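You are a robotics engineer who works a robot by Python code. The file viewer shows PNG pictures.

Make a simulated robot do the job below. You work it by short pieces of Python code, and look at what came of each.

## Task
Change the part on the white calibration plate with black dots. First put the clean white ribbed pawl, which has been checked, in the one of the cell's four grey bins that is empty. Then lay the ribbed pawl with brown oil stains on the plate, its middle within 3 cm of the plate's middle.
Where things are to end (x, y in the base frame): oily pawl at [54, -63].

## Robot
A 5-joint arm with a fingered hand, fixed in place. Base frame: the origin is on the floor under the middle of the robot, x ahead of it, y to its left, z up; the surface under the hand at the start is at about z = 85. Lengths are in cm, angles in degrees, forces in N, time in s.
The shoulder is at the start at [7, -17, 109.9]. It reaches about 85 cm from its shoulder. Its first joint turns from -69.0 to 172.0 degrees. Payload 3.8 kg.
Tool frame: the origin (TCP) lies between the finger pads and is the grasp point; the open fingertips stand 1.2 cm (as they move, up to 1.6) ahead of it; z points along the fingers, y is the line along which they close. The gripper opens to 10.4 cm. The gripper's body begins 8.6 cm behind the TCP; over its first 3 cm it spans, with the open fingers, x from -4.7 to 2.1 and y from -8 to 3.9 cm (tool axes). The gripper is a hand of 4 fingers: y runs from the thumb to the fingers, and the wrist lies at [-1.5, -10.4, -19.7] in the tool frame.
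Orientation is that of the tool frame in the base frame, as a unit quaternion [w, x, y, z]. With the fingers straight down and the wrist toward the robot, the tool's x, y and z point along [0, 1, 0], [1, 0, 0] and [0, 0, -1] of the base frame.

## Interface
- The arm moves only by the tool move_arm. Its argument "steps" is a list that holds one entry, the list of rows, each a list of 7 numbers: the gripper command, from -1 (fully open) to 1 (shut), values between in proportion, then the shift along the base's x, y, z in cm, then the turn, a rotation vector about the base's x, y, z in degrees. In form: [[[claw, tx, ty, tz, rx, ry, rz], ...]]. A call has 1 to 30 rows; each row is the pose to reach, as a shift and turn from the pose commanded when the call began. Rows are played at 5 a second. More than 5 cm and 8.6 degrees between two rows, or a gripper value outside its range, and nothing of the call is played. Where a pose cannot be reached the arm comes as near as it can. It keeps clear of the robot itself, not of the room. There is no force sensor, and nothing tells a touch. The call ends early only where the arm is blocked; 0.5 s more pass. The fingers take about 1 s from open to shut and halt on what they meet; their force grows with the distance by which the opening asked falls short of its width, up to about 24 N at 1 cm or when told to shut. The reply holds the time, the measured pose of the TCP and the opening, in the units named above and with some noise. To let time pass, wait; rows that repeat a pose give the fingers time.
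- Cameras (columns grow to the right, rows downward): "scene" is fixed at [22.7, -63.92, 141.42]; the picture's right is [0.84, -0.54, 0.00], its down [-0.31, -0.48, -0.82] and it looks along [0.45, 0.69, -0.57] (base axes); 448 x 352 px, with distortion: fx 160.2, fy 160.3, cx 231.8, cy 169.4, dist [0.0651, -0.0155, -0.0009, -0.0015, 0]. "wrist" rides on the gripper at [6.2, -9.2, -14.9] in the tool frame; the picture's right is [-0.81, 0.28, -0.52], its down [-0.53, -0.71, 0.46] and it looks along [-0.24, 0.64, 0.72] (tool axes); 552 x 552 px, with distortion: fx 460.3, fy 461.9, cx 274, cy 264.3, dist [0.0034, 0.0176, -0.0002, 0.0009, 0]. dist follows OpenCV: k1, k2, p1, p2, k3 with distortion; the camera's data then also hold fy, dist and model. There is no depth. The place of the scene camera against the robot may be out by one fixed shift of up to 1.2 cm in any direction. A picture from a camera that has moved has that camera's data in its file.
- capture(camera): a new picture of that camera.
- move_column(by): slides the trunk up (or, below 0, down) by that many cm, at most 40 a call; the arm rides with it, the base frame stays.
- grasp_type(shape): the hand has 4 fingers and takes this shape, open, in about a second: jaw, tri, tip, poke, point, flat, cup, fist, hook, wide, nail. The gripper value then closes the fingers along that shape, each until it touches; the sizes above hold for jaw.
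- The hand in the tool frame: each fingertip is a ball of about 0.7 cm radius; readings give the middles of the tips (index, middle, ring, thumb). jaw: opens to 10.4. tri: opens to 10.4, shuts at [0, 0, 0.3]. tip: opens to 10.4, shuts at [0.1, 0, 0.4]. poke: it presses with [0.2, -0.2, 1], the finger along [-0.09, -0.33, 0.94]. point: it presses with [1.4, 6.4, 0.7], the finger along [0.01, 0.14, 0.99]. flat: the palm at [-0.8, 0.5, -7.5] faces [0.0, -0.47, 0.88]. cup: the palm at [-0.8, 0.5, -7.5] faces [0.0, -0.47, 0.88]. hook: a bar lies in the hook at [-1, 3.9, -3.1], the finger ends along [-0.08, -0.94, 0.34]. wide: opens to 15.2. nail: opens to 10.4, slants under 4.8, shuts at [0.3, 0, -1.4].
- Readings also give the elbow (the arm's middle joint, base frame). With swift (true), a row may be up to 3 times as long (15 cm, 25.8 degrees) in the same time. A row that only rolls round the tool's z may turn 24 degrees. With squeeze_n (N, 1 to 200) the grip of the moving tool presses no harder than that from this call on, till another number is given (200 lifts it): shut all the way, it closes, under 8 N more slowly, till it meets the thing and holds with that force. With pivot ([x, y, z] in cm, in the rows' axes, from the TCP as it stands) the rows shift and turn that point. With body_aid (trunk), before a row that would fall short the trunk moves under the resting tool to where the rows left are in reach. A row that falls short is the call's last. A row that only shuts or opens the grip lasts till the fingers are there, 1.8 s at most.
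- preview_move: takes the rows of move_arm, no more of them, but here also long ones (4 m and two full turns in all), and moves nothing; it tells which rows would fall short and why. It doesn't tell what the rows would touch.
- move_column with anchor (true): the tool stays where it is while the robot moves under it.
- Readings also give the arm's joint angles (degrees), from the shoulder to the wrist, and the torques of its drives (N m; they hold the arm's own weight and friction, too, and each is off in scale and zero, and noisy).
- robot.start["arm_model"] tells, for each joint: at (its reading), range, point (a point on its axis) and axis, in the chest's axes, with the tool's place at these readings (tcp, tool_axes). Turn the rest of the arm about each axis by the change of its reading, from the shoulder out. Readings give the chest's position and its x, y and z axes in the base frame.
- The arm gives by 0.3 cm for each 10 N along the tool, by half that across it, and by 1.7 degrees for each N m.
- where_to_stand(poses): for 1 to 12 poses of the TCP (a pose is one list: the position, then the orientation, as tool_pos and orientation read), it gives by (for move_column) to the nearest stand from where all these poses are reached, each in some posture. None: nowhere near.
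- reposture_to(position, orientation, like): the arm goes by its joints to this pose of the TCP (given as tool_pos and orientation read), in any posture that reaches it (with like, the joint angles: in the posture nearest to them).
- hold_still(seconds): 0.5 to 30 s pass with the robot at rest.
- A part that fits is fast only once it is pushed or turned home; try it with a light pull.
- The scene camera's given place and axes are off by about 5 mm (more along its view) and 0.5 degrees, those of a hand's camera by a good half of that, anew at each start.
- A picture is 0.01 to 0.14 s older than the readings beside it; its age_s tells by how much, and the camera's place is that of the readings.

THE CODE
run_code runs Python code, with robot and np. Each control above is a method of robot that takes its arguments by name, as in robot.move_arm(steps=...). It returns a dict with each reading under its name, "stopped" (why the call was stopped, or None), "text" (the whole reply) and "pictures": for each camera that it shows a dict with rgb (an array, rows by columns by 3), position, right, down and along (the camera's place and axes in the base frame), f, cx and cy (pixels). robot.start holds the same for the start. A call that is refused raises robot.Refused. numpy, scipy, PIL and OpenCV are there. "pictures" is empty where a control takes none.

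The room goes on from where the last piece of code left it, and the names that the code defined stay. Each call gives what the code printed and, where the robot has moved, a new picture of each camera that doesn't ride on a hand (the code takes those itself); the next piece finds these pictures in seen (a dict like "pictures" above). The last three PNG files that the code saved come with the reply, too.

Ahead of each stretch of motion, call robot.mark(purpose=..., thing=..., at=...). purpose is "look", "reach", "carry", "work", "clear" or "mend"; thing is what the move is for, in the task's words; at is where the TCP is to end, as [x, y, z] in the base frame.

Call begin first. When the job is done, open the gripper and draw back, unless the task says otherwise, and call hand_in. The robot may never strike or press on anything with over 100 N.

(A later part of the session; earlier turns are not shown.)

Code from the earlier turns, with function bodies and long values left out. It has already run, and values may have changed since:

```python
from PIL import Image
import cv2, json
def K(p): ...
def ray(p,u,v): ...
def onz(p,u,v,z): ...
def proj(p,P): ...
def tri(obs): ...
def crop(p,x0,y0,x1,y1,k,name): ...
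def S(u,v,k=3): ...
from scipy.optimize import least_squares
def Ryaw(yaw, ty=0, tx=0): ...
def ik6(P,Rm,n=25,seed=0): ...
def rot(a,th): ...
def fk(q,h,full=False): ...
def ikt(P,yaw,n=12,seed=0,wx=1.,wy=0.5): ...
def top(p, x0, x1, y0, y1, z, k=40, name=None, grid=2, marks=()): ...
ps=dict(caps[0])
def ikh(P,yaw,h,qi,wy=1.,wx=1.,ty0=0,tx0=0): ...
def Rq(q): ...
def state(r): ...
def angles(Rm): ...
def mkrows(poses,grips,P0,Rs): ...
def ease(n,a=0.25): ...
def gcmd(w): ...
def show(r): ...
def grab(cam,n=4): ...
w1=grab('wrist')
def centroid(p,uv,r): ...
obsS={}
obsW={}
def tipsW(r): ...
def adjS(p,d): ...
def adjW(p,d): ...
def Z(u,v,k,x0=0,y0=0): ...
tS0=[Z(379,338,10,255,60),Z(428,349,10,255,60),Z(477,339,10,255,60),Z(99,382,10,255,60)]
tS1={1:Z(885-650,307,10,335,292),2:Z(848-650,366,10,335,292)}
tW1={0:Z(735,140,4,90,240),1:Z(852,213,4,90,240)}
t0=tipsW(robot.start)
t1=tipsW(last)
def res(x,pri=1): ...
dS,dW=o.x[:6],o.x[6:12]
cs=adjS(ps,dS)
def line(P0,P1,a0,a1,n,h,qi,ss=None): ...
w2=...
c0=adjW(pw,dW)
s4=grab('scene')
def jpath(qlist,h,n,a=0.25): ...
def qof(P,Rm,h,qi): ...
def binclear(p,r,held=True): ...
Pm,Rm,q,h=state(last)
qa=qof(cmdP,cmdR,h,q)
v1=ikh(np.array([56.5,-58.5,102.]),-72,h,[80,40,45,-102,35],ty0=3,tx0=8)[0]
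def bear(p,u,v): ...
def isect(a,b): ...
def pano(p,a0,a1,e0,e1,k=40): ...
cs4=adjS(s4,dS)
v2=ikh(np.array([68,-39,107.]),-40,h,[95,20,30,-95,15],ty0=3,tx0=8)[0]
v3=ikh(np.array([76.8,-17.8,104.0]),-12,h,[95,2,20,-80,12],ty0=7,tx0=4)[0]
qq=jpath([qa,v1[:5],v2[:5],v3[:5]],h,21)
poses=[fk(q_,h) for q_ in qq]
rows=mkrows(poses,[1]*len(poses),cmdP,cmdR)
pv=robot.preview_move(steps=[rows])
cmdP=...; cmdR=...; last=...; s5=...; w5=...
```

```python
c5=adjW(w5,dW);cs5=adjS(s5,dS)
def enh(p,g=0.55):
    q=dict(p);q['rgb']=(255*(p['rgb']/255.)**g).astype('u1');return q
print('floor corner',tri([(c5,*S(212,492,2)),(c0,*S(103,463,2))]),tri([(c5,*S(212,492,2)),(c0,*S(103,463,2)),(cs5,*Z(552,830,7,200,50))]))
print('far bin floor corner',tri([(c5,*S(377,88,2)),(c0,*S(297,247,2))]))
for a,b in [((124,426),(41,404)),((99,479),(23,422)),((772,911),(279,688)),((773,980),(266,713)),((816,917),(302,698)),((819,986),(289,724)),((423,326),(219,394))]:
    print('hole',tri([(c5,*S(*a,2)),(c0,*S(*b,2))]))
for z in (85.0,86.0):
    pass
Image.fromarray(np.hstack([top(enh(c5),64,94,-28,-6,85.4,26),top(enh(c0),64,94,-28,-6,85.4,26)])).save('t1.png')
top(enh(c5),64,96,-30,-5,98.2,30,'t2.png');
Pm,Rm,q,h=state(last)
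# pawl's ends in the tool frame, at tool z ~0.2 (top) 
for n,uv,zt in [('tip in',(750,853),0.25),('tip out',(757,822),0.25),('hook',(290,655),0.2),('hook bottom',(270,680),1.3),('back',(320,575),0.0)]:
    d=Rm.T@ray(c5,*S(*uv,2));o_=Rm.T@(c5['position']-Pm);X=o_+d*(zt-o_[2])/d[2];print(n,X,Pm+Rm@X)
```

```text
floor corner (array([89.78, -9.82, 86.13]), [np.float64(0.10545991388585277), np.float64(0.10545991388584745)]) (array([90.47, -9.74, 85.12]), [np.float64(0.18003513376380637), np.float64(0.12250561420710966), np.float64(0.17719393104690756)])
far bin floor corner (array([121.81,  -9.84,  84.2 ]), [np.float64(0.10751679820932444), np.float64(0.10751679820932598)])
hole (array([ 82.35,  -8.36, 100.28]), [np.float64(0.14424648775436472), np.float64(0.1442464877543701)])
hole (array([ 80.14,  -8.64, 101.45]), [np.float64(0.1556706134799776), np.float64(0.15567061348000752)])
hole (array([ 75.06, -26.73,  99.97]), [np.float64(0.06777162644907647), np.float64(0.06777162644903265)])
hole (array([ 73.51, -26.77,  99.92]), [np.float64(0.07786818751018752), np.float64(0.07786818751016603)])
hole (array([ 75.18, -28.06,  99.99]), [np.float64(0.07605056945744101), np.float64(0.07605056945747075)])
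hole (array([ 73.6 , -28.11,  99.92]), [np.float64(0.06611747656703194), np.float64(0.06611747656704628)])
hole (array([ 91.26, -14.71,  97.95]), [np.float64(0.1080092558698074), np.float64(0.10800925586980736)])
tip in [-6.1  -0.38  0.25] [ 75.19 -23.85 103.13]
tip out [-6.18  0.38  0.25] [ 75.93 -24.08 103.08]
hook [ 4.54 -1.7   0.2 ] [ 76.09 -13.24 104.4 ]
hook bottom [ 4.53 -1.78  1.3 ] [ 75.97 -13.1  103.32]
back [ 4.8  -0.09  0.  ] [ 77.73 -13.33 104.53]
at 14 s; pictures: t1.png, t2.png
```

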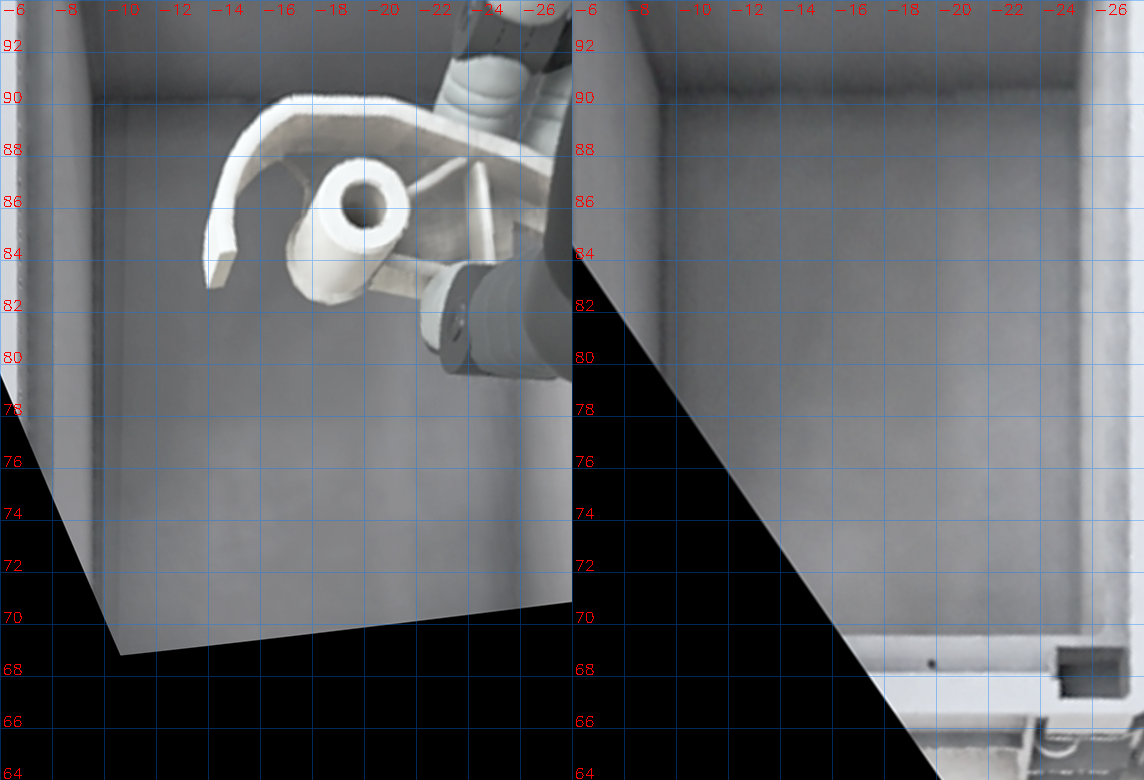

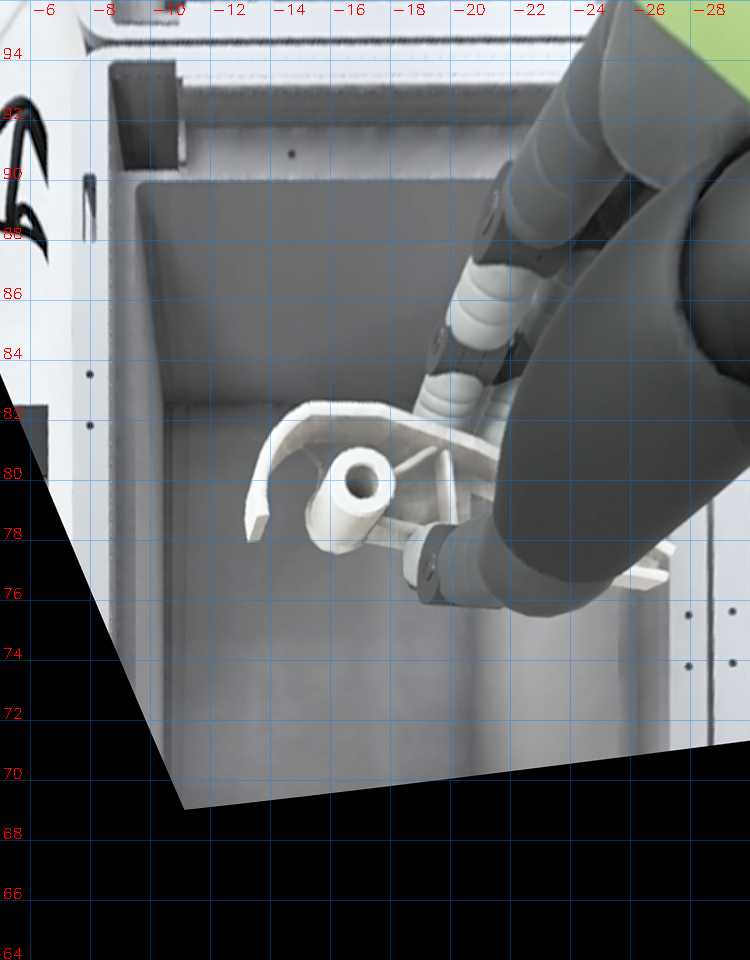

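```python
qa=qof(cmdP,cmdR,h,q)
poses,qq=line(cmdP,np.array([76.2,-17.5,87.55]),angles(cmdR),[-9,4.5,7],11,h,qa)
for q_,(p,r) in zip(qq,poses):print(p,angles(r),q_,'cam',p+r@[6.2,-9.2,-14.9],'tip',p+r@[-6.2,0,1.4])
rows=mkrows(poses,[1]*len(poses),cmdP,cmdR)
pv=robot.preview_move(steps=[rows]);print(pv['text'])
if 'every row is in reach' in pv['text']:
    robot.mark(purpose='carry',thing='clean white ribbed pawl',at=[76.2,-17.5,87.5])
    last=robot.move_arm(steps=[rows]);show(last);cmdP,cmdR=poses[-1]
    w6=grab('wrist');Image.fromarray(w6['rgb']).resize((1104,1104),Image.LANCZOS).save('w1.png')
    s6=grab('scene');crop(s6,200,80,360,230,7,'c0.png')
    c6=adjW(w6,dW);top(enh(c6),70,94,-28,-6,85.6,36,'t1.png');
```

```text
[ 76.8  -17.8  103.88] [-11.98   6.24   3.92] [ 89.94   2.49  28.93 -85.26  11.35] cam [ 69.74 -11.72 119.95] tip [ 75.45 -23.66 101.81]
[ 76.77 -17.78 103.1 ] [-11.84   6.07   4.05] [ 88.58   2.46  30.42 -85.56  11.2 ] cam [ 69.74 -11.69 119.18] tip [ 75.44 -23.65 101.06]
[ 76.71 -17.75 101.44] [-11.53   5.73   4.33] [ 85.93   2.41  33.03 -85.86  10.86] cam [ 69.74 -11.62 117.54] tip [ 75.4  -23.64  99.44]
[ 76.63 -17.71  99.22] [-11.13   5.3    4.73] [ 82.79   2.35  35.58 -85.72  10.42] cam [ 69.75 -11.54 115.33] tip [ 75.35 -23.62  97.26]
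[ 76.54 -17.67  96.92] [-10.71   4.89   5.14] [ 79.91   2.29  37.35 -85.08   9.97] cam [ 69.75 -11.46 113.05] tip [ 75.29 -23.6   95.  ]
[ 76.46 -17.63  94.62] [-10.29   4.51   5.56] [ 77.36   2.22  38.38 -84.02   9.53] cam [ 69.75 -11.39 110.78] tip [ 75.24 -23.58  92.74]
[ 76.37 -17.59  92.32] [-9.87  4.15  5.98] [ 75.09   2.15  38.77 -82.6    9.1 ] cam [ 69.75 -11.32 108.5 ] tip [ 75.19 -23.55  90.48]
[ 76.29 -17.55  90.09] [-9.46  3.83  6.4 ] [ 73.17   2.09  38.54 -80.9    8.68] cam [ 69.75 -11.26 106.31] tip [ 75.14 -23.53  88.29]
[ 76.23 -17.52  88.44] [-9.16  3.6   6.71] [ 71.91   2.04  37.98 -79.42   8.38] cam [ 69.76 -11.21 104.67] tip [ 75.1  -23.51  86.66]
[ 76.2  -17.5   87.67] [-9.02  3.5   6.85] [ 71.39   2.01  37.6  -78.67   8.24] cam [ 69.76 -11.2  103.91] tip [ 75.08 -23.5   85.91]
[ 76.2  -17.5   87.55] [-9.    3.49  6.88] [ 71.31   2.01  37.53 -78.55   8.21] cam [ 69.76 -11.19 103.79] tip [ 75.08 -23.5   85.79]
rows 11 max step 2.3 max turn 0.74
every row is in reach
fingertips at the last pose, as now bent (base frame): [[78.2, -17.2, 87.0], [78.0, -18.9, 86.9], [77.4, -20.6, 87.1], [74.6, -17.2, 87.5]]
stopped None t 16.5 P [ 76.2  -17.53  87.51] ang [-9.4   3.69  6.65] q [ 71.1   2.   38.  -78.6   8.5] h 109.96 gap 0.53 
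 tips [[0.63, 1.14, 0.46], [-1.11, 1.17, 0.35], [-2.78, 0.77, 0.02], [0.01, -1.03, 0.29]] tq [18.38, -1.94, 0.28, 5.82, 0.15, 0.51, 0.07] fk [ 76.23 -17.47  87.59]
at 17 s; pictures: scene, w1.png, c0.png, t1.png
```

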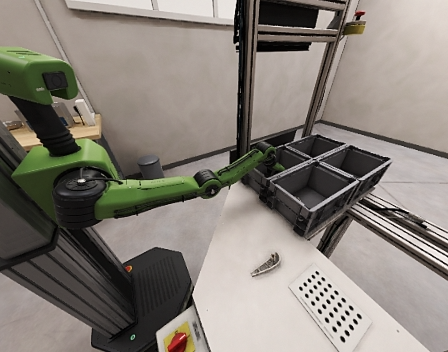

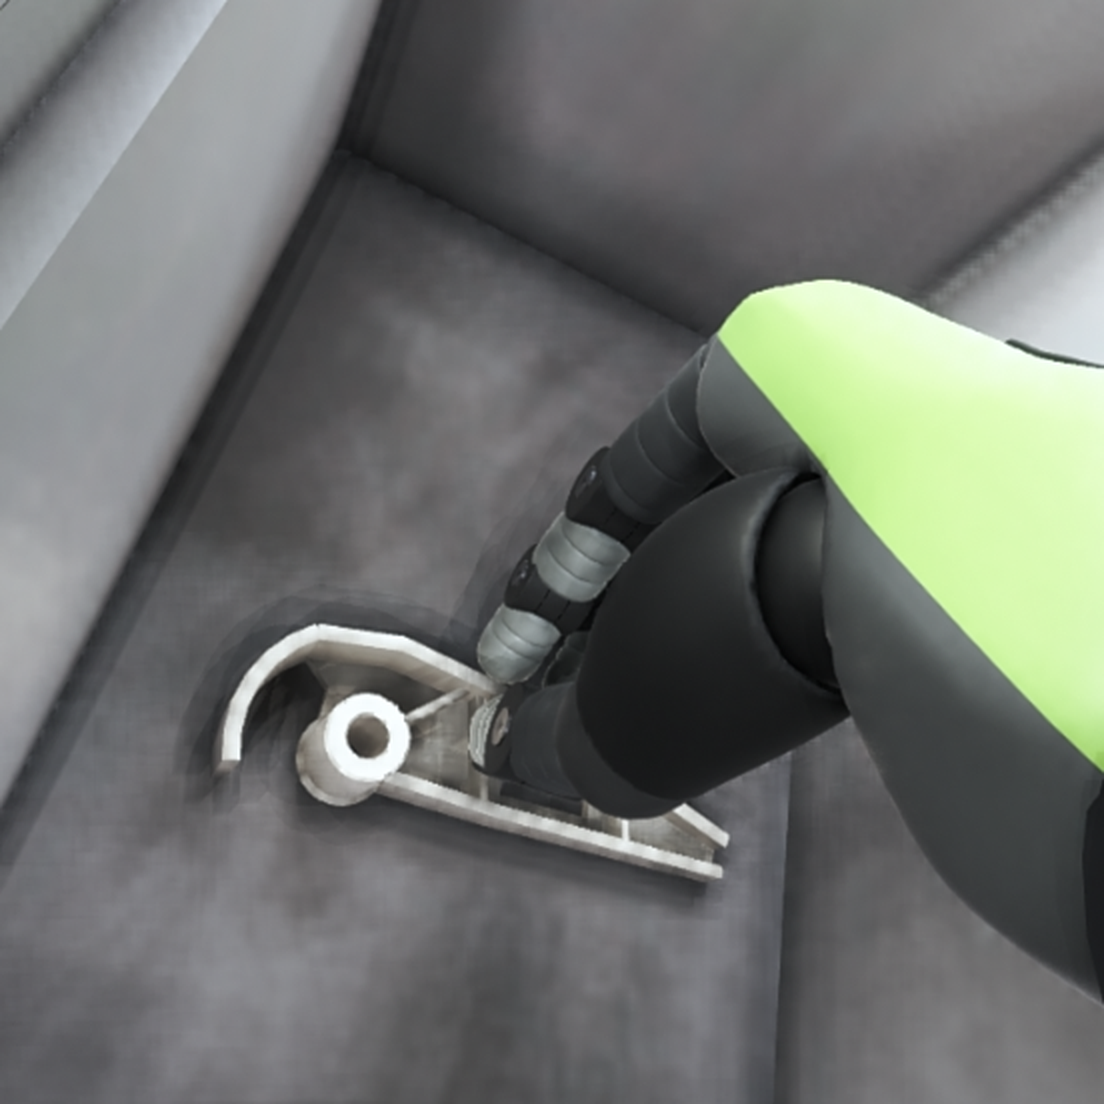

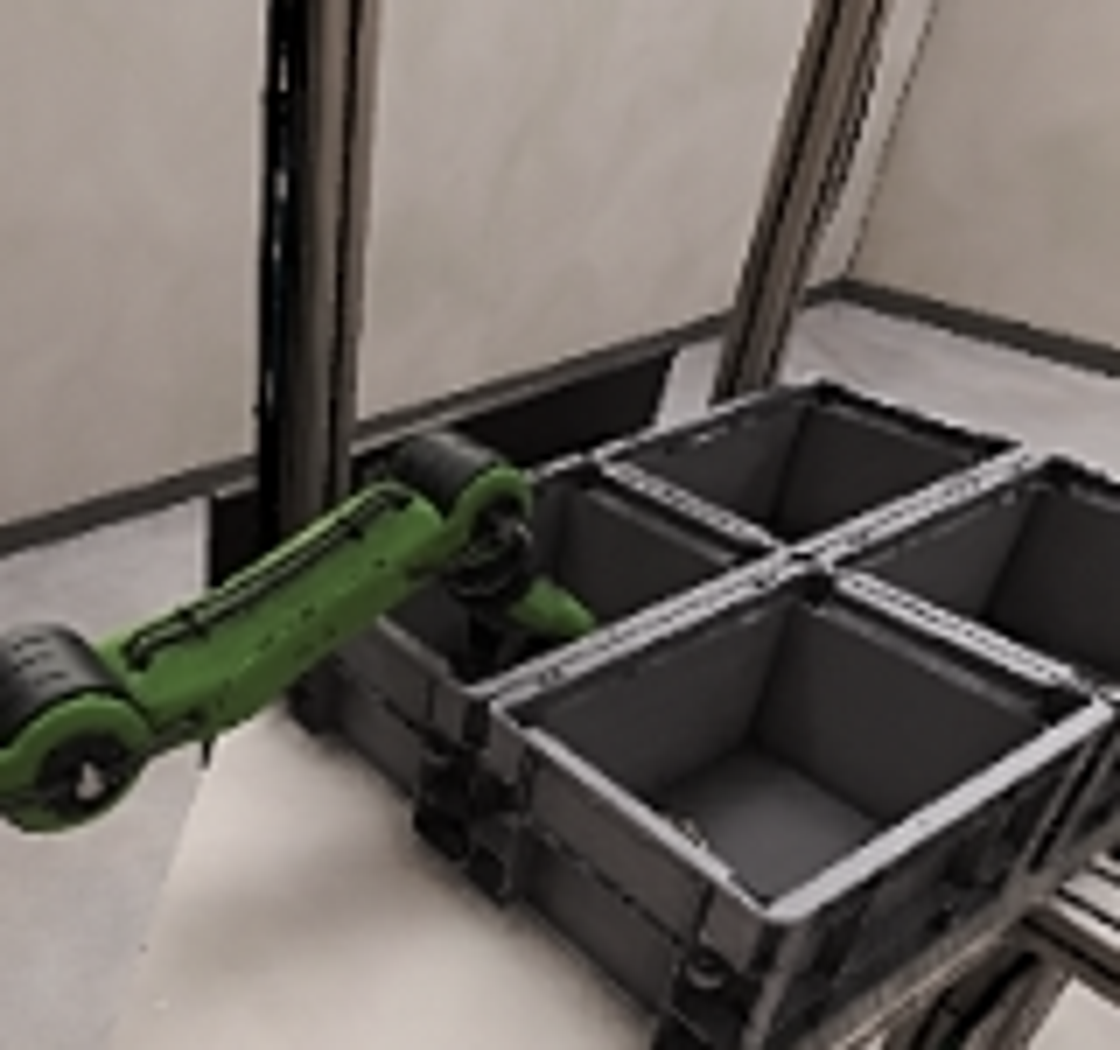

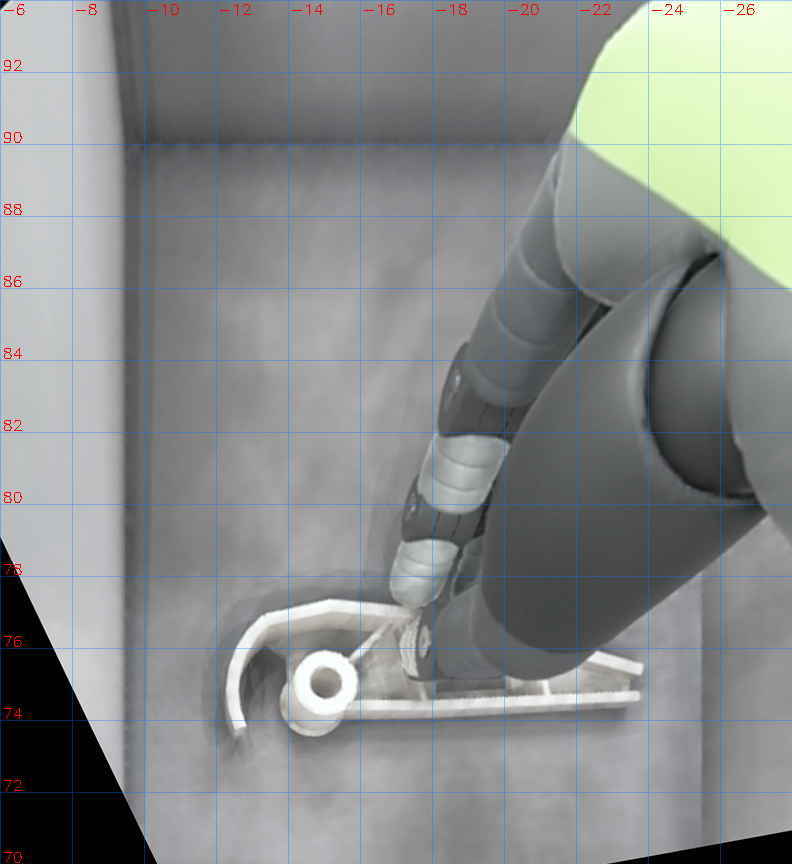

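```python
r=robot.capture(camera='wrist');show(r)
w6b=grab('wrist');crop(w6b,90,280,400,470,4,'w1.png')
print('floor corner',tri([(c5,*S(212,492,2)),(c6,*S(341,148,2)),(c0,*S(103,463,2))]))
cs6=adjS(s6,dS);top(cs6,37,55,-54,-42,86.3,55,'t1.png');
for name,P,yaw,qi in [('oily',(46.5,-48.1,86.3),-91,[15,37,98,-109,82]),('oily up',(46.5,-48.1,94),-88,[25,37,98,-109,72]),('plate',(54.6,-63.2,86.5),-80,[42,45,57,-89,62]),('plate',(54.6,-63.2,86.5),-72,[42,45,57,-89,62])]:
    print(name,yaw)
    for hh in [124,126,128,130]:
        x,e=ikh(np.array(P),yaw,hh,qi);pts=fk(x[:5],hh,True)[2]
        print('  ',hh,x,round(e,2),'elb',pts[2],'wr',pts[3])
```

```text
Traceback (most recent call last):
  File "code21", line 2, in <module>
    r=robot.capture(camera='wrist');show(r)
                                    ~~~~^^^
  File "code7", line 21, in show
    p,Rm,q,h=state(r);print('stopped',r['stopped'],'t',r['clock'],'P',np.array2string(p,precision=2),'ang',angles(Rm),'q',q,'h',h,'gap',r['finger_gap'],'\n tips',r['fingertips'],'tq',r['joint torques'],'fk',np.array2string(fk(q,h)[0],precision=2))
             ~~~~~^^^
  File "code7", line 5, in state
    return np.array(r['tool_pos'],float),Rq(r['orientation']),np.array(r['joint angles'])[idx],r['chest position'][2]
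                    ~^^^^^^^^^^^^
KeyError: 'tool_pos'
at 17 s; pictures: none, as the robot has not moved
```

```python
w6b=grab('wrist');crop(w6b,90,280,400,470,4,'w1.png')
print('floor corner',tri([(c5,*S(212,492,2)),(c6,*S(341,148,2)),(c0,*S(103,463,2))]))
cs6=adjS(s6,dS);top(cs6,37,55,-54,-42,86.3,55,'t1.png');
for name,P,yaw,qi in [('oily',(46.5,-48.1,86.3),-91,[15,37,98,-109,82]),('oily up',(46.5,-48.1,94),-88,[25,37,98,-109,72]),('plate',(54.6,-63.2,86.5),-80,[42,45,57,-89,62]),('plate',(54.6,-63.2,86.5),-72,[42,45,57,-89,62])]:
    print(name,yaw)
    for hh in [124,126,128,130]:
        x,e=ikh(np.array(P),yaw,hh,qi);pts=fk(x[:5],hh,True)[2]
        print('  ',hh,x,round(e,2),'elb',pts[2],'wr',pts[3])
```

```text
floor corner (array([90.24, -9.68, 85.35]), [np.float64(0.1351395435048197), np.float64(0.08239084136766746), np.float64(0.11253322968842237)])
oily -91
   124 [  16.4    37.11   94.09 -107.52   81.27    0.46    1.06] 0.0 elb [ 17.48 -37.42  98.88] wr [ 45.02 -37.99 106.21]
   126 [  15.3    36.26   91.89 -104.34   82.24    0.7     1.72] 0.0 elb [ 17.07 -37.02 100.39] wr [ 44.93 -38.22 106.32]
   128 [  14.42   35.38   89.44 -101.07   83.06    0.94    2.46] 0.0 elb [ 16.75 -36.6  101.94] wr [ 44.84 -38.48 106.43]
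   130 [ 13.76  34.48  86.72 -97.71  83.73   1.17   3.25] 0.0 elb [ 16.53 -36.16 103.53] wr [ 44.75 -38.76 106.56]
oily up -88
   124 [  15.92   42.33  107.42 -113.     82.26    6.6    -5.35] 0.0 elb [ 16.72 -39.8  100.69] wr [ 42.44 -35.99 112.38]
   126 [  17.5    40.39  102.57 -113.     78.65    2.27   -2.71] 0.0 elb [ 17.6  -38.94 102.24] wr [ 43.85 -36.82 113.14]
   128 [  18.07   38.92   98.56 -111.87   76.94   -0.38   -0.71] 0.0 elb [ 18.   -38.27 103.82] wr [ 44.76 -37.46 113.61]
   130 [  16.56   38.13   96.81 -108.83   78.21   -0.09   -0.18] 0.0 elb [ 17.44 -37.9  105.26] wr [ 44.67 -37.65 113.7 ]
plate -80
   124 [ 41.88  40.62  45.08 -71.83  56.56   1.04   0.63] 0.0 elb [ 26.4  -39.04 106.81] wr [ 50.99 -53.45 106.31]
   126 [ 41.92  39.9   41.32 -67.87  57.27   1.72   1.05] 0.0 elb [ 26.6  -38.72 108.61] wr [ 50.78 -53.63 106.37]
   128 [ 42.41  39.17  36.78 -63.36  57.83   2.6    1.53] 0.0 elb [ 26.93 -38.38 110.58] wr [ 50.51 -53.85 106.41]
   130 [ 43.39  38.46  31.27 -58.04  58.29   3.8    2.  ] 0.0 elb [ 27.41 -38.05 112.73] wr [ 50.12 -54.09 106.44]
plate -72
   124 [ 40.02  40.71  47.59 -70.19  48.96  -2.77  -1.39] 0.0 elb [ 25.81 -39.08 106.21] wr [ 50.7  -52.98 106.02]
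   126 [ 39.96  39.98  44.02 -66.33  49.75  -2.    -1.04] 0.0 elb [ 25.97 -38.75 107.98] wr [ 50.48 -53.18 106.08]
   128 [ 40.45  39.22  39.55 -62.    50.3   -1.1   -0.56] 0.0 elb [ 26.31 -38.41 109.92] wr [ 50.24 -53.43 106.15]
   130 [ 41.65  38.46  33.84 -56.91  50.57   0.01   0.  ] 0.0 elb [ 26.88 -38.05 112.12] wr [ 49.94 -53.73 106.23]
at 17 s; pictures: w1.png, t1.png
```

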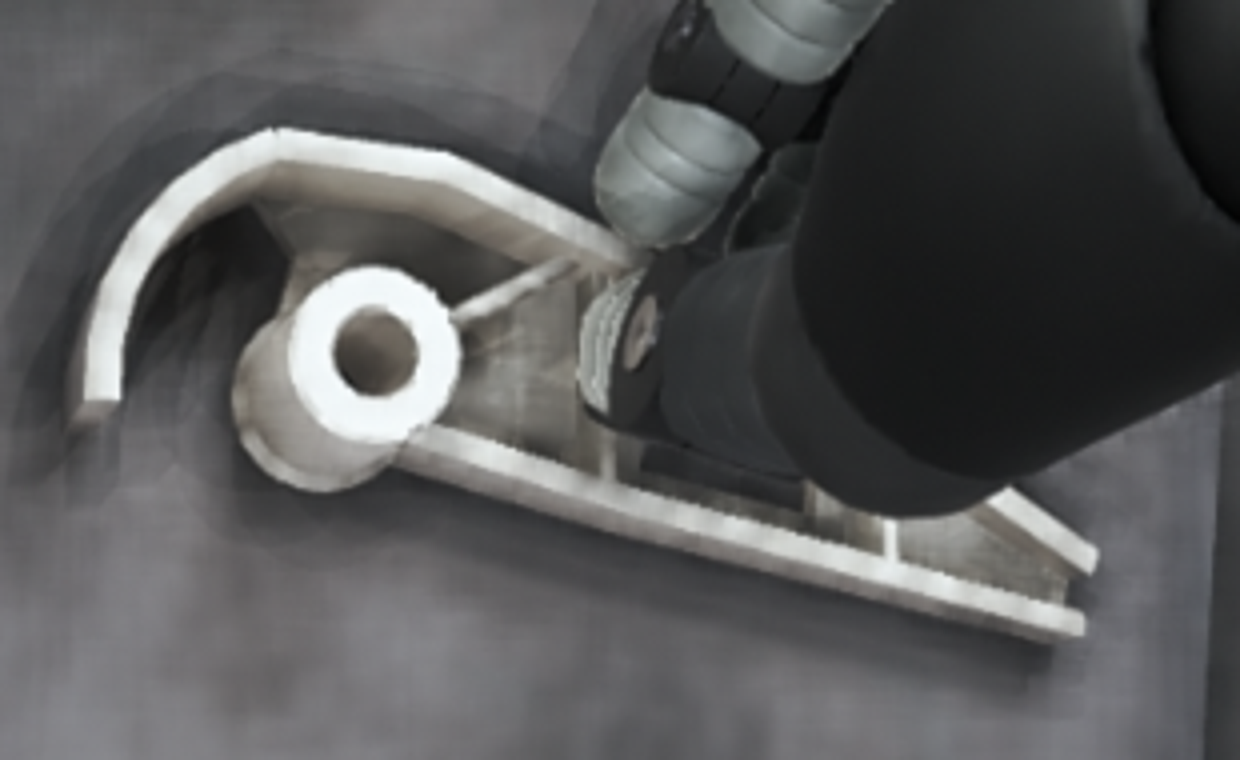

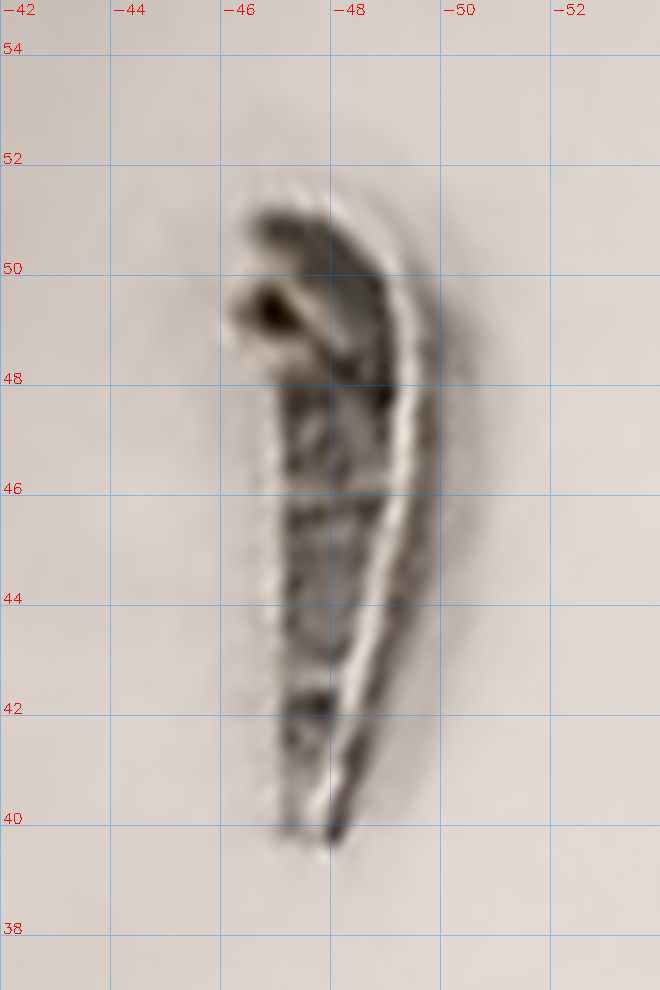

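```python
robot.mark(purpose='clear',thing='clean white ribbed pawl',at=[76.2,-17.5,102.5])
last=robot.move_arm(steps=[[[gcmd(4.0),0,0,0,0,0,0]]]);show(last)
w7=grab('wrist',1);Image.fromarray(w7['rgb']).save('c0.png')
last=robot.move_column(by=15);show(last)
w7=grab('wrist');Image.fromarray(w7['rgb']).resize((1104,1104),Image.LANCZOS).save('w1.png')
```

```text
stopped None t 17.8 P [ 76.2  -17.53  87.53] ang [-9.4   3.69  6.65] q [ 71.1   2.   38.  -78.7   8.5] h 109.96 gap 3.77 
 tips [[0.62, 2.72, 0.46], [-1.06, 2.69, 0.46], [-2.75, 2.67, 0.0], [-0.02, -2.74, 0.32]] tq [17.98, -1.82, 0.25, 5.72, 0.15, 0.56, 0.04] fk [ 76.19 -17.47  87.58]
stopped None t 20.2 P [ 76.28 -17.48 102.43] ang [-9.4   3.69  6.65] q [ 70.9   2.   38.  -78.5   8.5] h 125.02 gap 3.77 
 tips [[0.62, 2.72, 0.46], [-1.06, 2.69, 0.46], [-2.75, 2.67, 0.0], [-0.02, -2.74, 0.32]] tq [18.3, -1.25, 0.2, 5.5, 0.14, 0.52, 0.03] fk [ 76.18 -17.47 102.43]
at 20 s; pictures: scene, c0.png, w1.png
```

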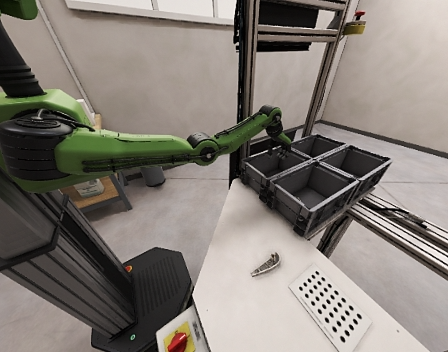

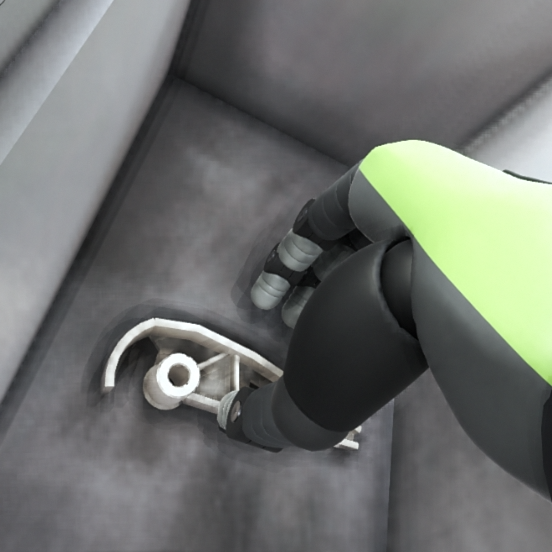

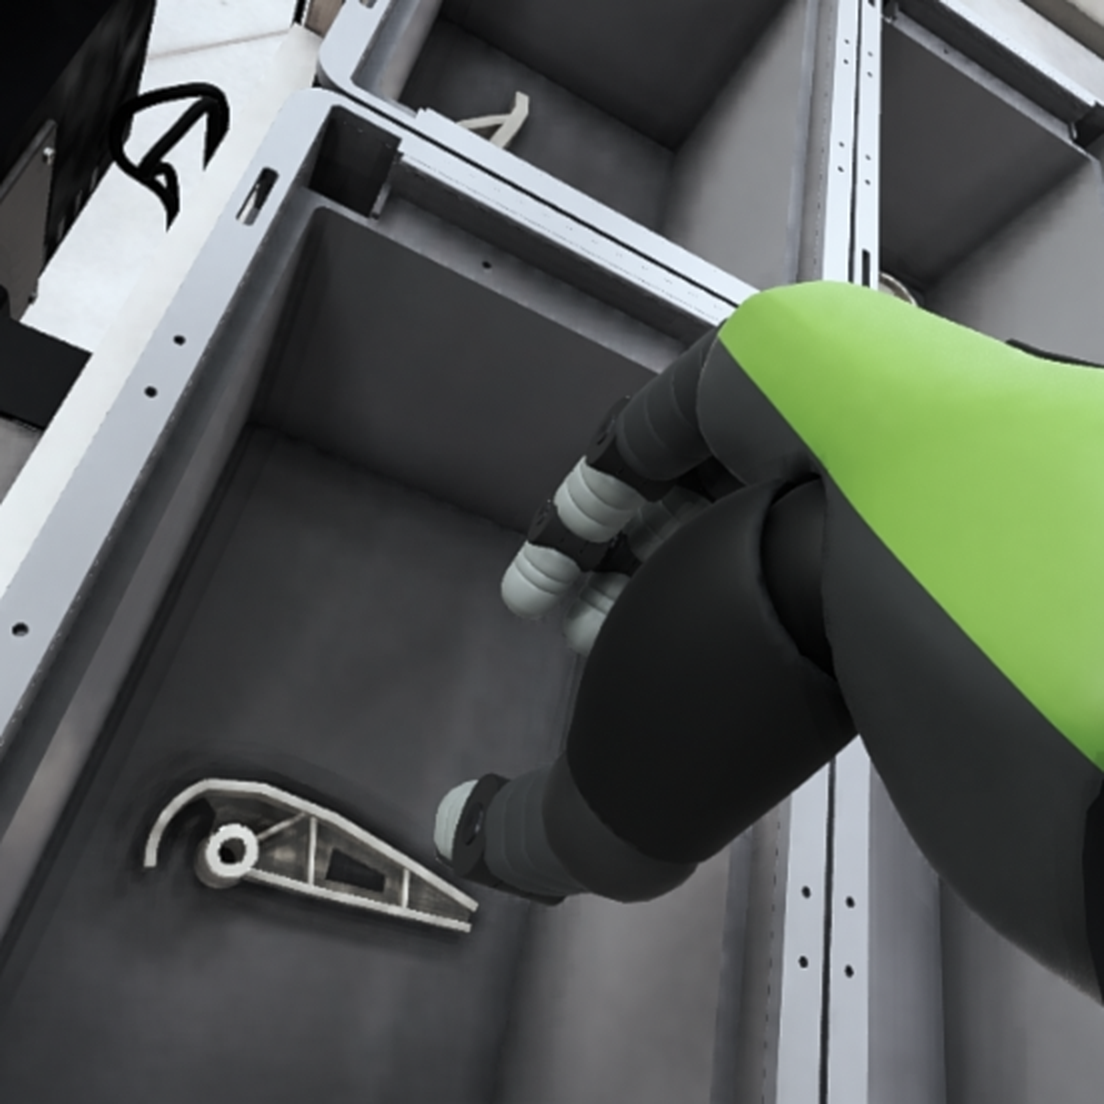

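```python
Pm,Rm,q,h=state(last);h=125.0
cmdP=cmdP+[0,0,15.0];qa=qof(cmdP,cmdR,h,q);print(qa,q)
vg=ikh(np.array([46.4,-48.1,92.5]),-88,h,[17,40,102,-112,79])[0];print(vg)
vm=ikh(np.array([66,-30,105.5]),-36,h,[55,15,65,-95,30],ty0=8,tx0=0)[0];print(vm)
def hclear(p,r):
    pts=p+np.array([[0.6,4.5,1.2],[-2.8,4.5,0.8],[0,-4.5,1.2],[-4.7,-8,-8.6],[2.1,-8,-8.6],[2.1,5,-8.6],[-4.7,5,-8.6],[8,-9.2,-14]])@r.T
    d=np.stack([np.maximum(63.3-pts[:,0],0),np.maximum(-47.5-pts[:,1],0),np.maximum(pts[:,2]-99.8,0)],1)
    return np.linalg.norm(d,axis=1).min()
qq=jpath([qa,vm[:5],vg[:5]],h,18)
poses=[fk(q_,h) for q_ in qq]
for q_,(p,r) in zip(qq,poses):print(p,angles(r),q_,round(hclear(p,r),1),'cam',p+r@[6.2,-9.2,-14.9],'elb',fk(q_,h,True)[2][2])
rows=mkrows(poses,np.linspace(gcmd(4),gcmd(5.5),len(poses)),cmdP,cmdR)
print(robot.preview_move(steps=[rows])['text'])
```

```text
[ 71.27   2.01  37.52 -78.51   8.21] [ 70.9   2.   38.  -78.5   8.5]
[  17.67   40.03  101.57 -113.     77.97    1.26   -2.16]
[  49.35   15.78   87.76 -101.66   29.95    7.99   -0.01]
[ 76.17 -17.63 102.59] [-9.24  3.54  6.81] [ 71.1    2.12  37.97 -78.71   8.38] 1.1 cam [ 69.74 -11.3  118.83] elb [ 40.05 -18.19 116.82]
[ 75.98 -18.43 102.87] [-10.74   3.85   6.38] [ 69.96   2.81  40.86 -80.02   9.42] 1.4 cam [ 69.57 -12.   119.08] elb [ 39.86 -18.6  116.18]
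[ 75.35 -20.23 103.51] [-14.11   4.54   5.37] [ 67.35   4.4   47.47 -83.01  11.82] 2.1 cam [ 69.02 -13.55 119.65] elb [ 39.37 -19.54 114.72]
[ 73.96 -22.78 104.4 ] [-19.03   5.49   3.88] [ 63.43   6.8   57.25 -87.45  15.49] 3.2 cam [ 67.77 -15.68 120.42] elb [ 38.47 -20.96 112.59]
[ 71.81 -25.41 105.21] [-24.49   6.46   2.29] [ 58.93   9.6   68.02 -92.38  19.82] 4.1 cam [ 65.83 -17.8  121.07] elb [ 37.19 -22.59 110.28]
[ 69.17 -27.74 105.64] [-29.93   7.3    0.94] [ 54.36  12.49  78.13 -97.07  24.46] 4.6 cam [ 63.53 -19.6  121.36] elb [ 35.66 -24.28 108.11]
[ 66.28 -29.81 105.54] [-35.47   7.94   0.05] [  49.78   15.49   87.01 -101.3    29.46] 4.6 cam [ 61.16 -21.16 121.16] elb [ 33.89 -26.   106.15]
[ 63.4  -31.75 104.8 ] [-41.25   8.26  -0.2 ] [  45.29   18.55   94.   -104.8    34.84] 3.8 cam [ 59.08 -22.64 120.4 ] elb [ 31.95 -27.74 104.48]
[ 60.74 -33.64 103.53] [-47.26   8.17   0.06] [  41.     21.61   98.96 -107.5    40.47] 2.6 cam [ 57.46 -24.17 119.17] elb [ 29.94 -29.44 103.14]
[ 58.33 -35.56 101.94] [-53.38   7.65   0.57] [  36.98   24.59  102.11 -109.46   46.18] 1.9 cam [ 56.26 -25.82 117.62] elb [ 27.93 -31.06 102.13]
[ 56.13 -37.56 100.18] [-59.53   6.77   1.04] [  33.22   27.46  103.79 -110.82   51.86] 4.3 cam [ 55.38 -27.64 115.87] elb [ 25.97 -32.59 101.43]
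[ 54.08 -39.64  98.38] [-65.66   5.63   1.25] [  29.69   30.23  104.38 -111.73   57.48] 6.7 cam [ 54.69 -29.62 114.02] elb [ 24.1  -34.03 101.  ]
[ 52.07 -41.8   96.62] [-71.73   4.35   1.06] [  26.35   32.91  104.19 -112.3    63.01] 9.2 cam [ 54.06 -31.75 112.12] elb [ 22.3  -35.39 100.79]
[ 50.08 -44.03  94.98] [-77.7    3.08   0.38] [  23.15   35.51  103.47 -112.65   68.45] 11.3 cam [ 53.4  -34.   110.25] elb [ 20.58 -36.66 100.77]
[ 48.27 -46.05  93.66] [-82.88   2.07  -0.67] [  20.41   37.77  102.59 -112.85   73.2 ] 11.9 cam [ 52.73 -36.04 108.67] elb [ 19.13 -37.73 100.89]
[ 47.03 -47.41  92.87] [-86.3    1.5   -1.61] [  18.59   39.27  101.92 -112.95   76.37] 11.6 cam [ 52.21 -37.44 107.66] elb [ 18.18 -38.43 101.04]
[ 46.49 -48.01  92.55] [-87.77   1.29  -2.09] [  17.79   39.93  101.62 -112.99   77.75] 11.6 cam [ 51.97 -38.05 107.24] elb [ 17.77 -38.73 101.13]
[ 46.4 -48.1  92.5] [-88.     1.26  -2.16] [  17.67   40.03  101.57 -113.     77.97] 11.6 cam [ 51.93 -38.15 107.18] elb [ 17.71 -38.78 101.14]
rows 18 max step 3.56 max turn 6.22
every row is in reach
fingertips at the last pose, as now bent (base frame): [[47.1, -50.9, 92.2], [45.4, -50.9, 92.2], [43.7, -51.0, 92.5], [46.3, -45.4, 92.1]]
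at 20 s; pictures: scene
```

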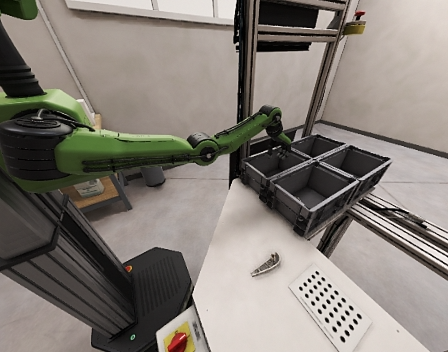

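```python
print('switch',onz(cs,*S(535,1020),85),onz(cs,*S(535,1020),90))
vm=ikh(np.array([62.5,-30,106.0]),-40,h,[55,15,65,-95,30],ty0=8,tx0=0)[0];print(vm)
qq=jpath([qa,vm[:5],vg[:5]],h,18)
poses=[fk(q_,h) for q_ in qq]
print([round(hclear(*a),1) for a in poses],min(q_[3] for q_ in qq))
rows=mkrows(poses,np.linspace(gcmd(4),gcmd(5.5),len(poses)),cmdP,cmdR)
pv=robot.preview_move(steps=[rows]);print(pv['text'])
if 'every row is in reach' in pv['text'] and min(hclear(*a) for a in poses[3:])>2.7:
    robot.mark(purpose='reach',thing='ribbed pawl with brown oil stains',at=[46.4,-48.1,92.5])
    last=robot.move_arm(steps=[rows]);show(last);cmdP,cmdR=poses[-1]
    w8=grab('wrist');Image.fromarray(w8['rgb']).resize((1104,1104),Image.LANCZOS).save('w1.png')
    c8=adjW(w8,dW)
    Image.fromarray(np.hstack([top(cs6,38,54,-53,-43,86.3,60),top(c8,38,54,-53,-43,86.3,60)])).save('t1.png')
```

```text
switch [ 17.15 -48.54  85.  ] [ 17.66 -49.92  90.  ]
[  45.75   17.22   97.27 -108.55   34.22    8.68    0.41]
[np.float64(1.1), np.float64(1.5), np.float64(2.4), np.float64(3.5), np.float64(4.6), np.float64(5.2), np.float64(5.3), np.float64(4.8), np.float64(3.7), np.float64(4.0), np.float64(5.8), np.float64(8.0), np.float64(10.1), np.float64(11.9), np.float64(12.2), np.float64(11.7), np.float64(11.6), np.float64(11.6)] -115.23104140107506
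rows 18 max step 3.66 max turn 6.32
every row is in reach
fingertips at the last pose, as now bent (base frame): [[47.1, -50.9, 92.2], [45.4, -50.9, 92.2], [43.7, -51.0, 92.5], [46.3, -45.4, 92.1]]
stopped None t 24.3 P [ 46.35 -48.23  92.6 ] ang [-87.8   1.1  -2.2] q [  17.6   40.1  101.5 -112.9   77.8] h 125.02 gap 5.41 
 tips [[0.66, 3.38, 0.39], [-1.08, 3.34, 0.36], [-2.77, 3.55, -0.01], [0.01, -3.53, 0.33]] tq [8.94, 12.18, 0.32, 3.98, 0.1, 0.36, 0.12] fk [ 46.36 -48.17  92.48]
at 24 s; pictures: scene, w1.png, t1.png
```

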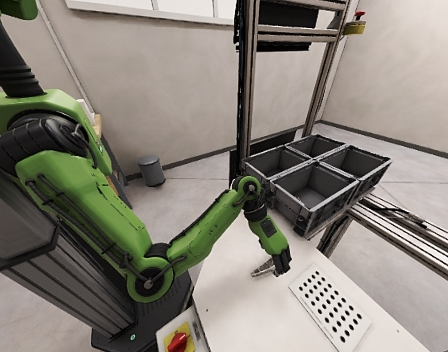

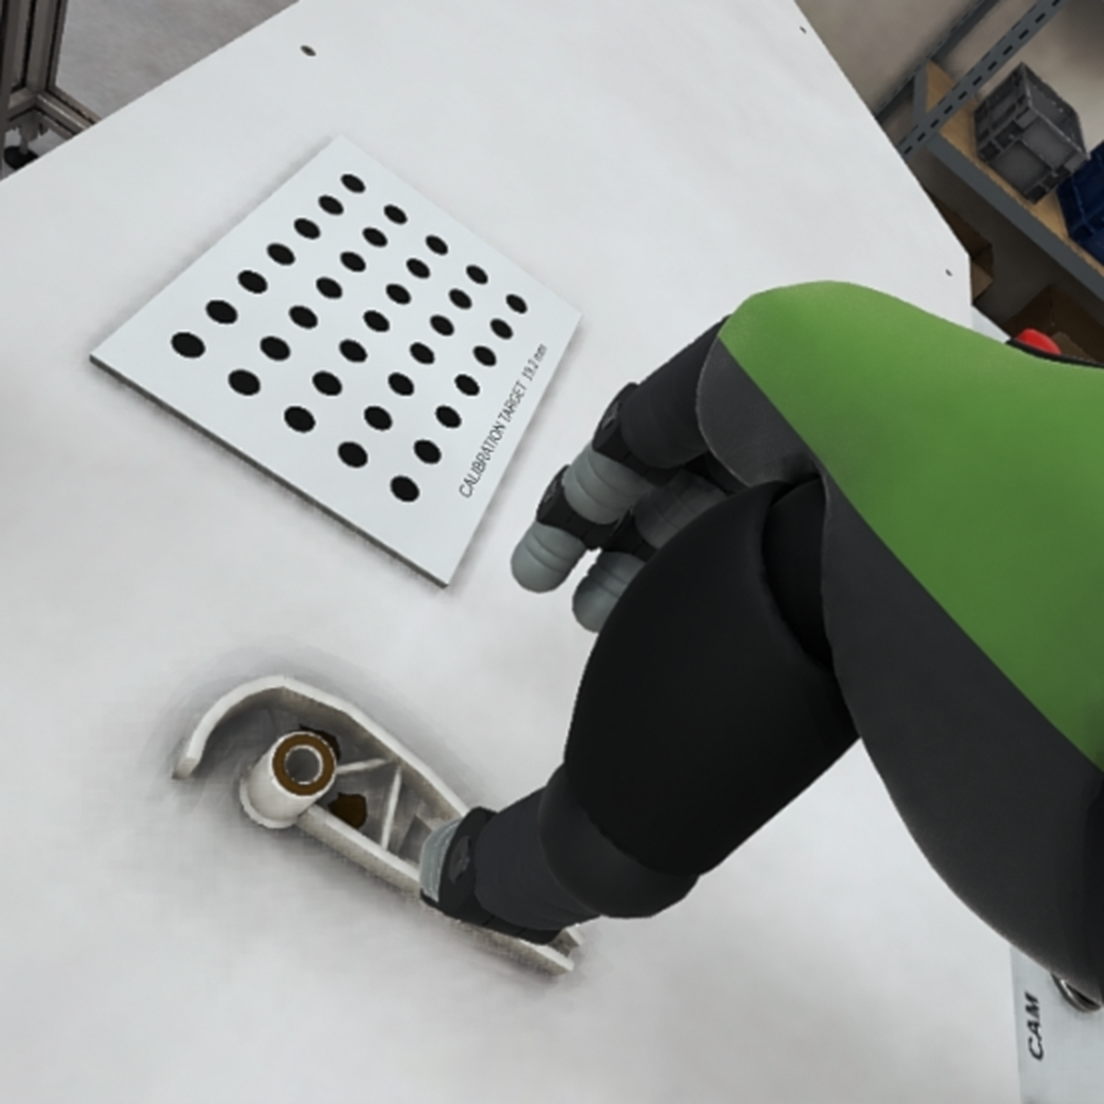

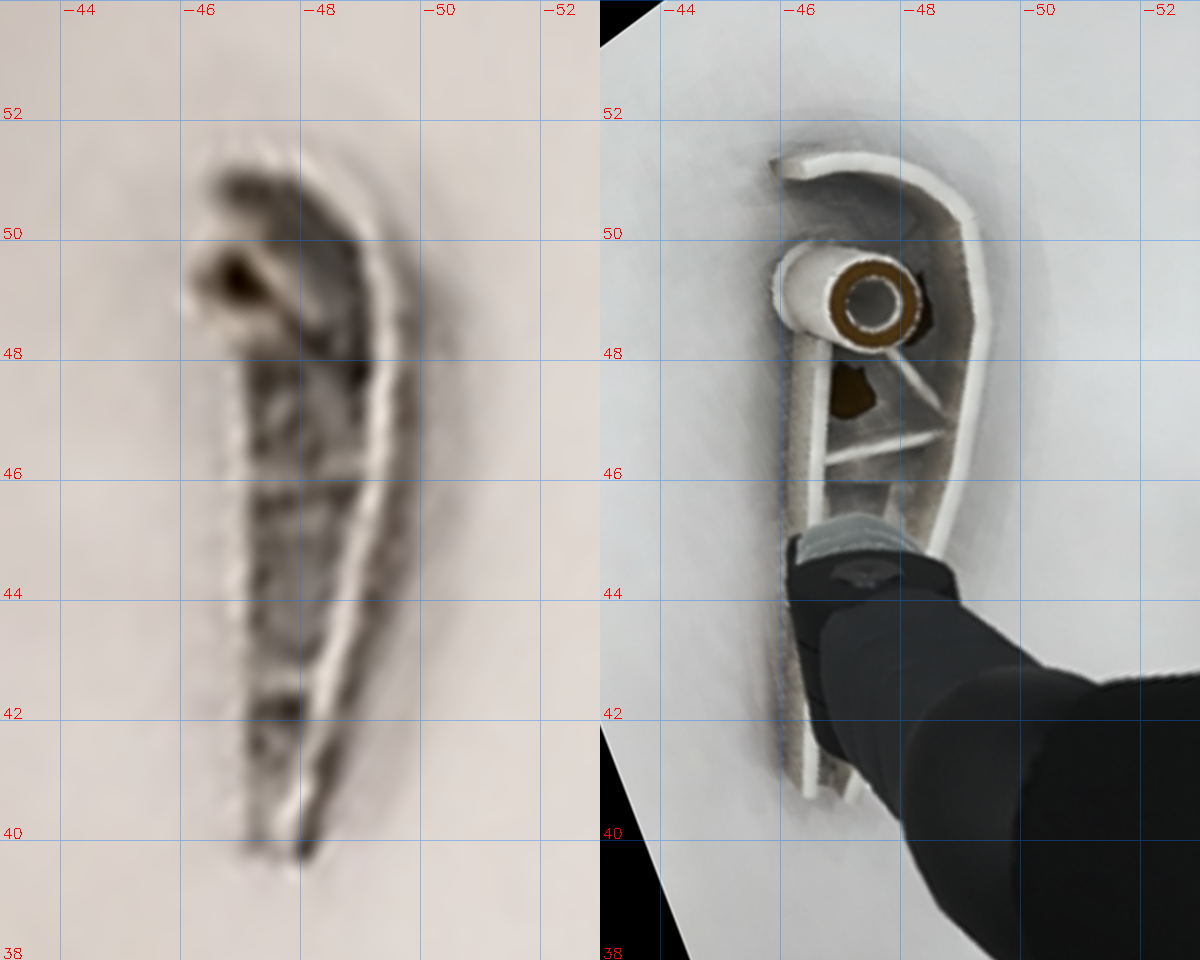

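```python
def dots(p,skip,z=85.2):
    c=adjW(p,dW);out={}
    for i in range(5):
        for j in range(7):
            if skip(i,j):continue
            P=np.array([57.9-1.92*i,-57.53-1.92*j,z]);uv=proj(c,P)[0]
            if not(25<uv[0]<527 and 25<uv[1]<527):continue
            rr=0.78*460/((P-c['position'])@c['along'])
            out[i,j]=centroid(p,uv,rr*(0.85 if p is w8 else 1))
    return out
views=[(w1,obsW),(w2,dots(w2,lambda i,j:(j>=3 and i>0 and not(j==6 and i<2)) or (j==2 and i>2) or (j==1 and i==3))),(w8,dots(w8,lambda i,j:False))]
def res2(x):
    cS=adjS(ps,x[:6]);ox,oy,oz,th=x[12:16];r=[]
    def D(i,j): return [ox-1.92*i*np.cos(th)+1.92*j*np.sin(th),oy-1.92*i*np.sin(th)-1.92*j*np.cos(th),oz]
    r+=list(((proj(cS,[D(*k) for k in obsS])-np.array(list(obsS.values())))/0.15).ravel())
    for n,(p,ob) in enumerate(views):
        e=x[16+6*n:22+6*n];c=adjW(adjW(p,x[6:12]),e)
        r+=list(((proj(c,[D(*k) for k in ob])-np.array(list(ob.values())))/0.5).ravel())+list(e[:3]/0.06)+list(e[3:]/0.12)
    r+=list(((proj(cS,t0)-np.array(tS0))/0.8).ravel())
    for k,v in tS1.items(): r+=list((proj(cS,t1[k])[0]-v)/0.8)
    for k,v in tW1.items(): r+=list((proj(adjW(w1,x[6:12]),t1[k])[0]-v)/3.)
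    r+=list(x[:3]/0.8)+list(x[3:6]/0.4)+list(x[6:9]/0.22)+list(x[9:12]/0.25)
    return np.array(r)
o2=least_squares(res2,np.r_[dS,dW,57.9,-57.5,85.2,0,np.zeros(18)],loss='soft_l1',f_scale=2)
sd=np.sqrt(np.diag(np.linalg.inv(o2.jac.T@o2.jac)))
print(o2.cost,len(o2.fun),o2.x[:6],o2.x[6:12],o2.x[12:16],sd[12:16],o2.x[16:])
dS2,dW2=o2.x[:6],o2.x[6:12];zp=o2.x[14]
c8=adjW(w8,dW2);c1=adjW(w1,dW2);cS=adjS(s6,dS2)
print('screw',tri([(c8,*S(308,50,2)),(c1,*S(225,367,2)),(adjW(w2,dW2),*S(260,181,2))]))
for uv in [(90,354),(447,583),(581,316),(339,134)]:print('corner',onz(c8,*S(*uv,2),zp))
crop(w8,190,260,250,305,16,'c0.png')
Image.fromarray(np.hstack([top(cS,38,54,-53,-43,86.2,60),top(c8,38,54,-53,-43,85.0,60)])).save('t1.png')
print(c8['position'])
```

```text
26.470401038324113 236 [ 0.21 -0.15 -0.71  0.2   0.22  0.37] [ 0.29  0.05 -0.25  0.16  0.1   0.05] [ 57.89 -57.53  85.27   0.  ] [0.09 0.07 0.1  0.  ] [-0.01  0.01 -0.04 -0.03  0.    0.05  0.02 -0.    0.09  0.01  0.04 -0.02 -0.   -0.03 -0.05  0.1  -0.02 -0.02]
screw (array([ 63.11, -75.47,  84.69]), [np.float64(0.09174310312799093), np.float64(0.015528115176690668), np.float64(0.08587680505550511)])
corner [ 59.42 -55.2   85.27]
corner [ 47.59 -55.23  85.27]
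corner [ 47.57 -70.9   85.27]
corner [ 59.45 -71.    85.27]
[ 51.71 -38.12 107.25]
at 24 s; pictures: c0.png, t1.png
```

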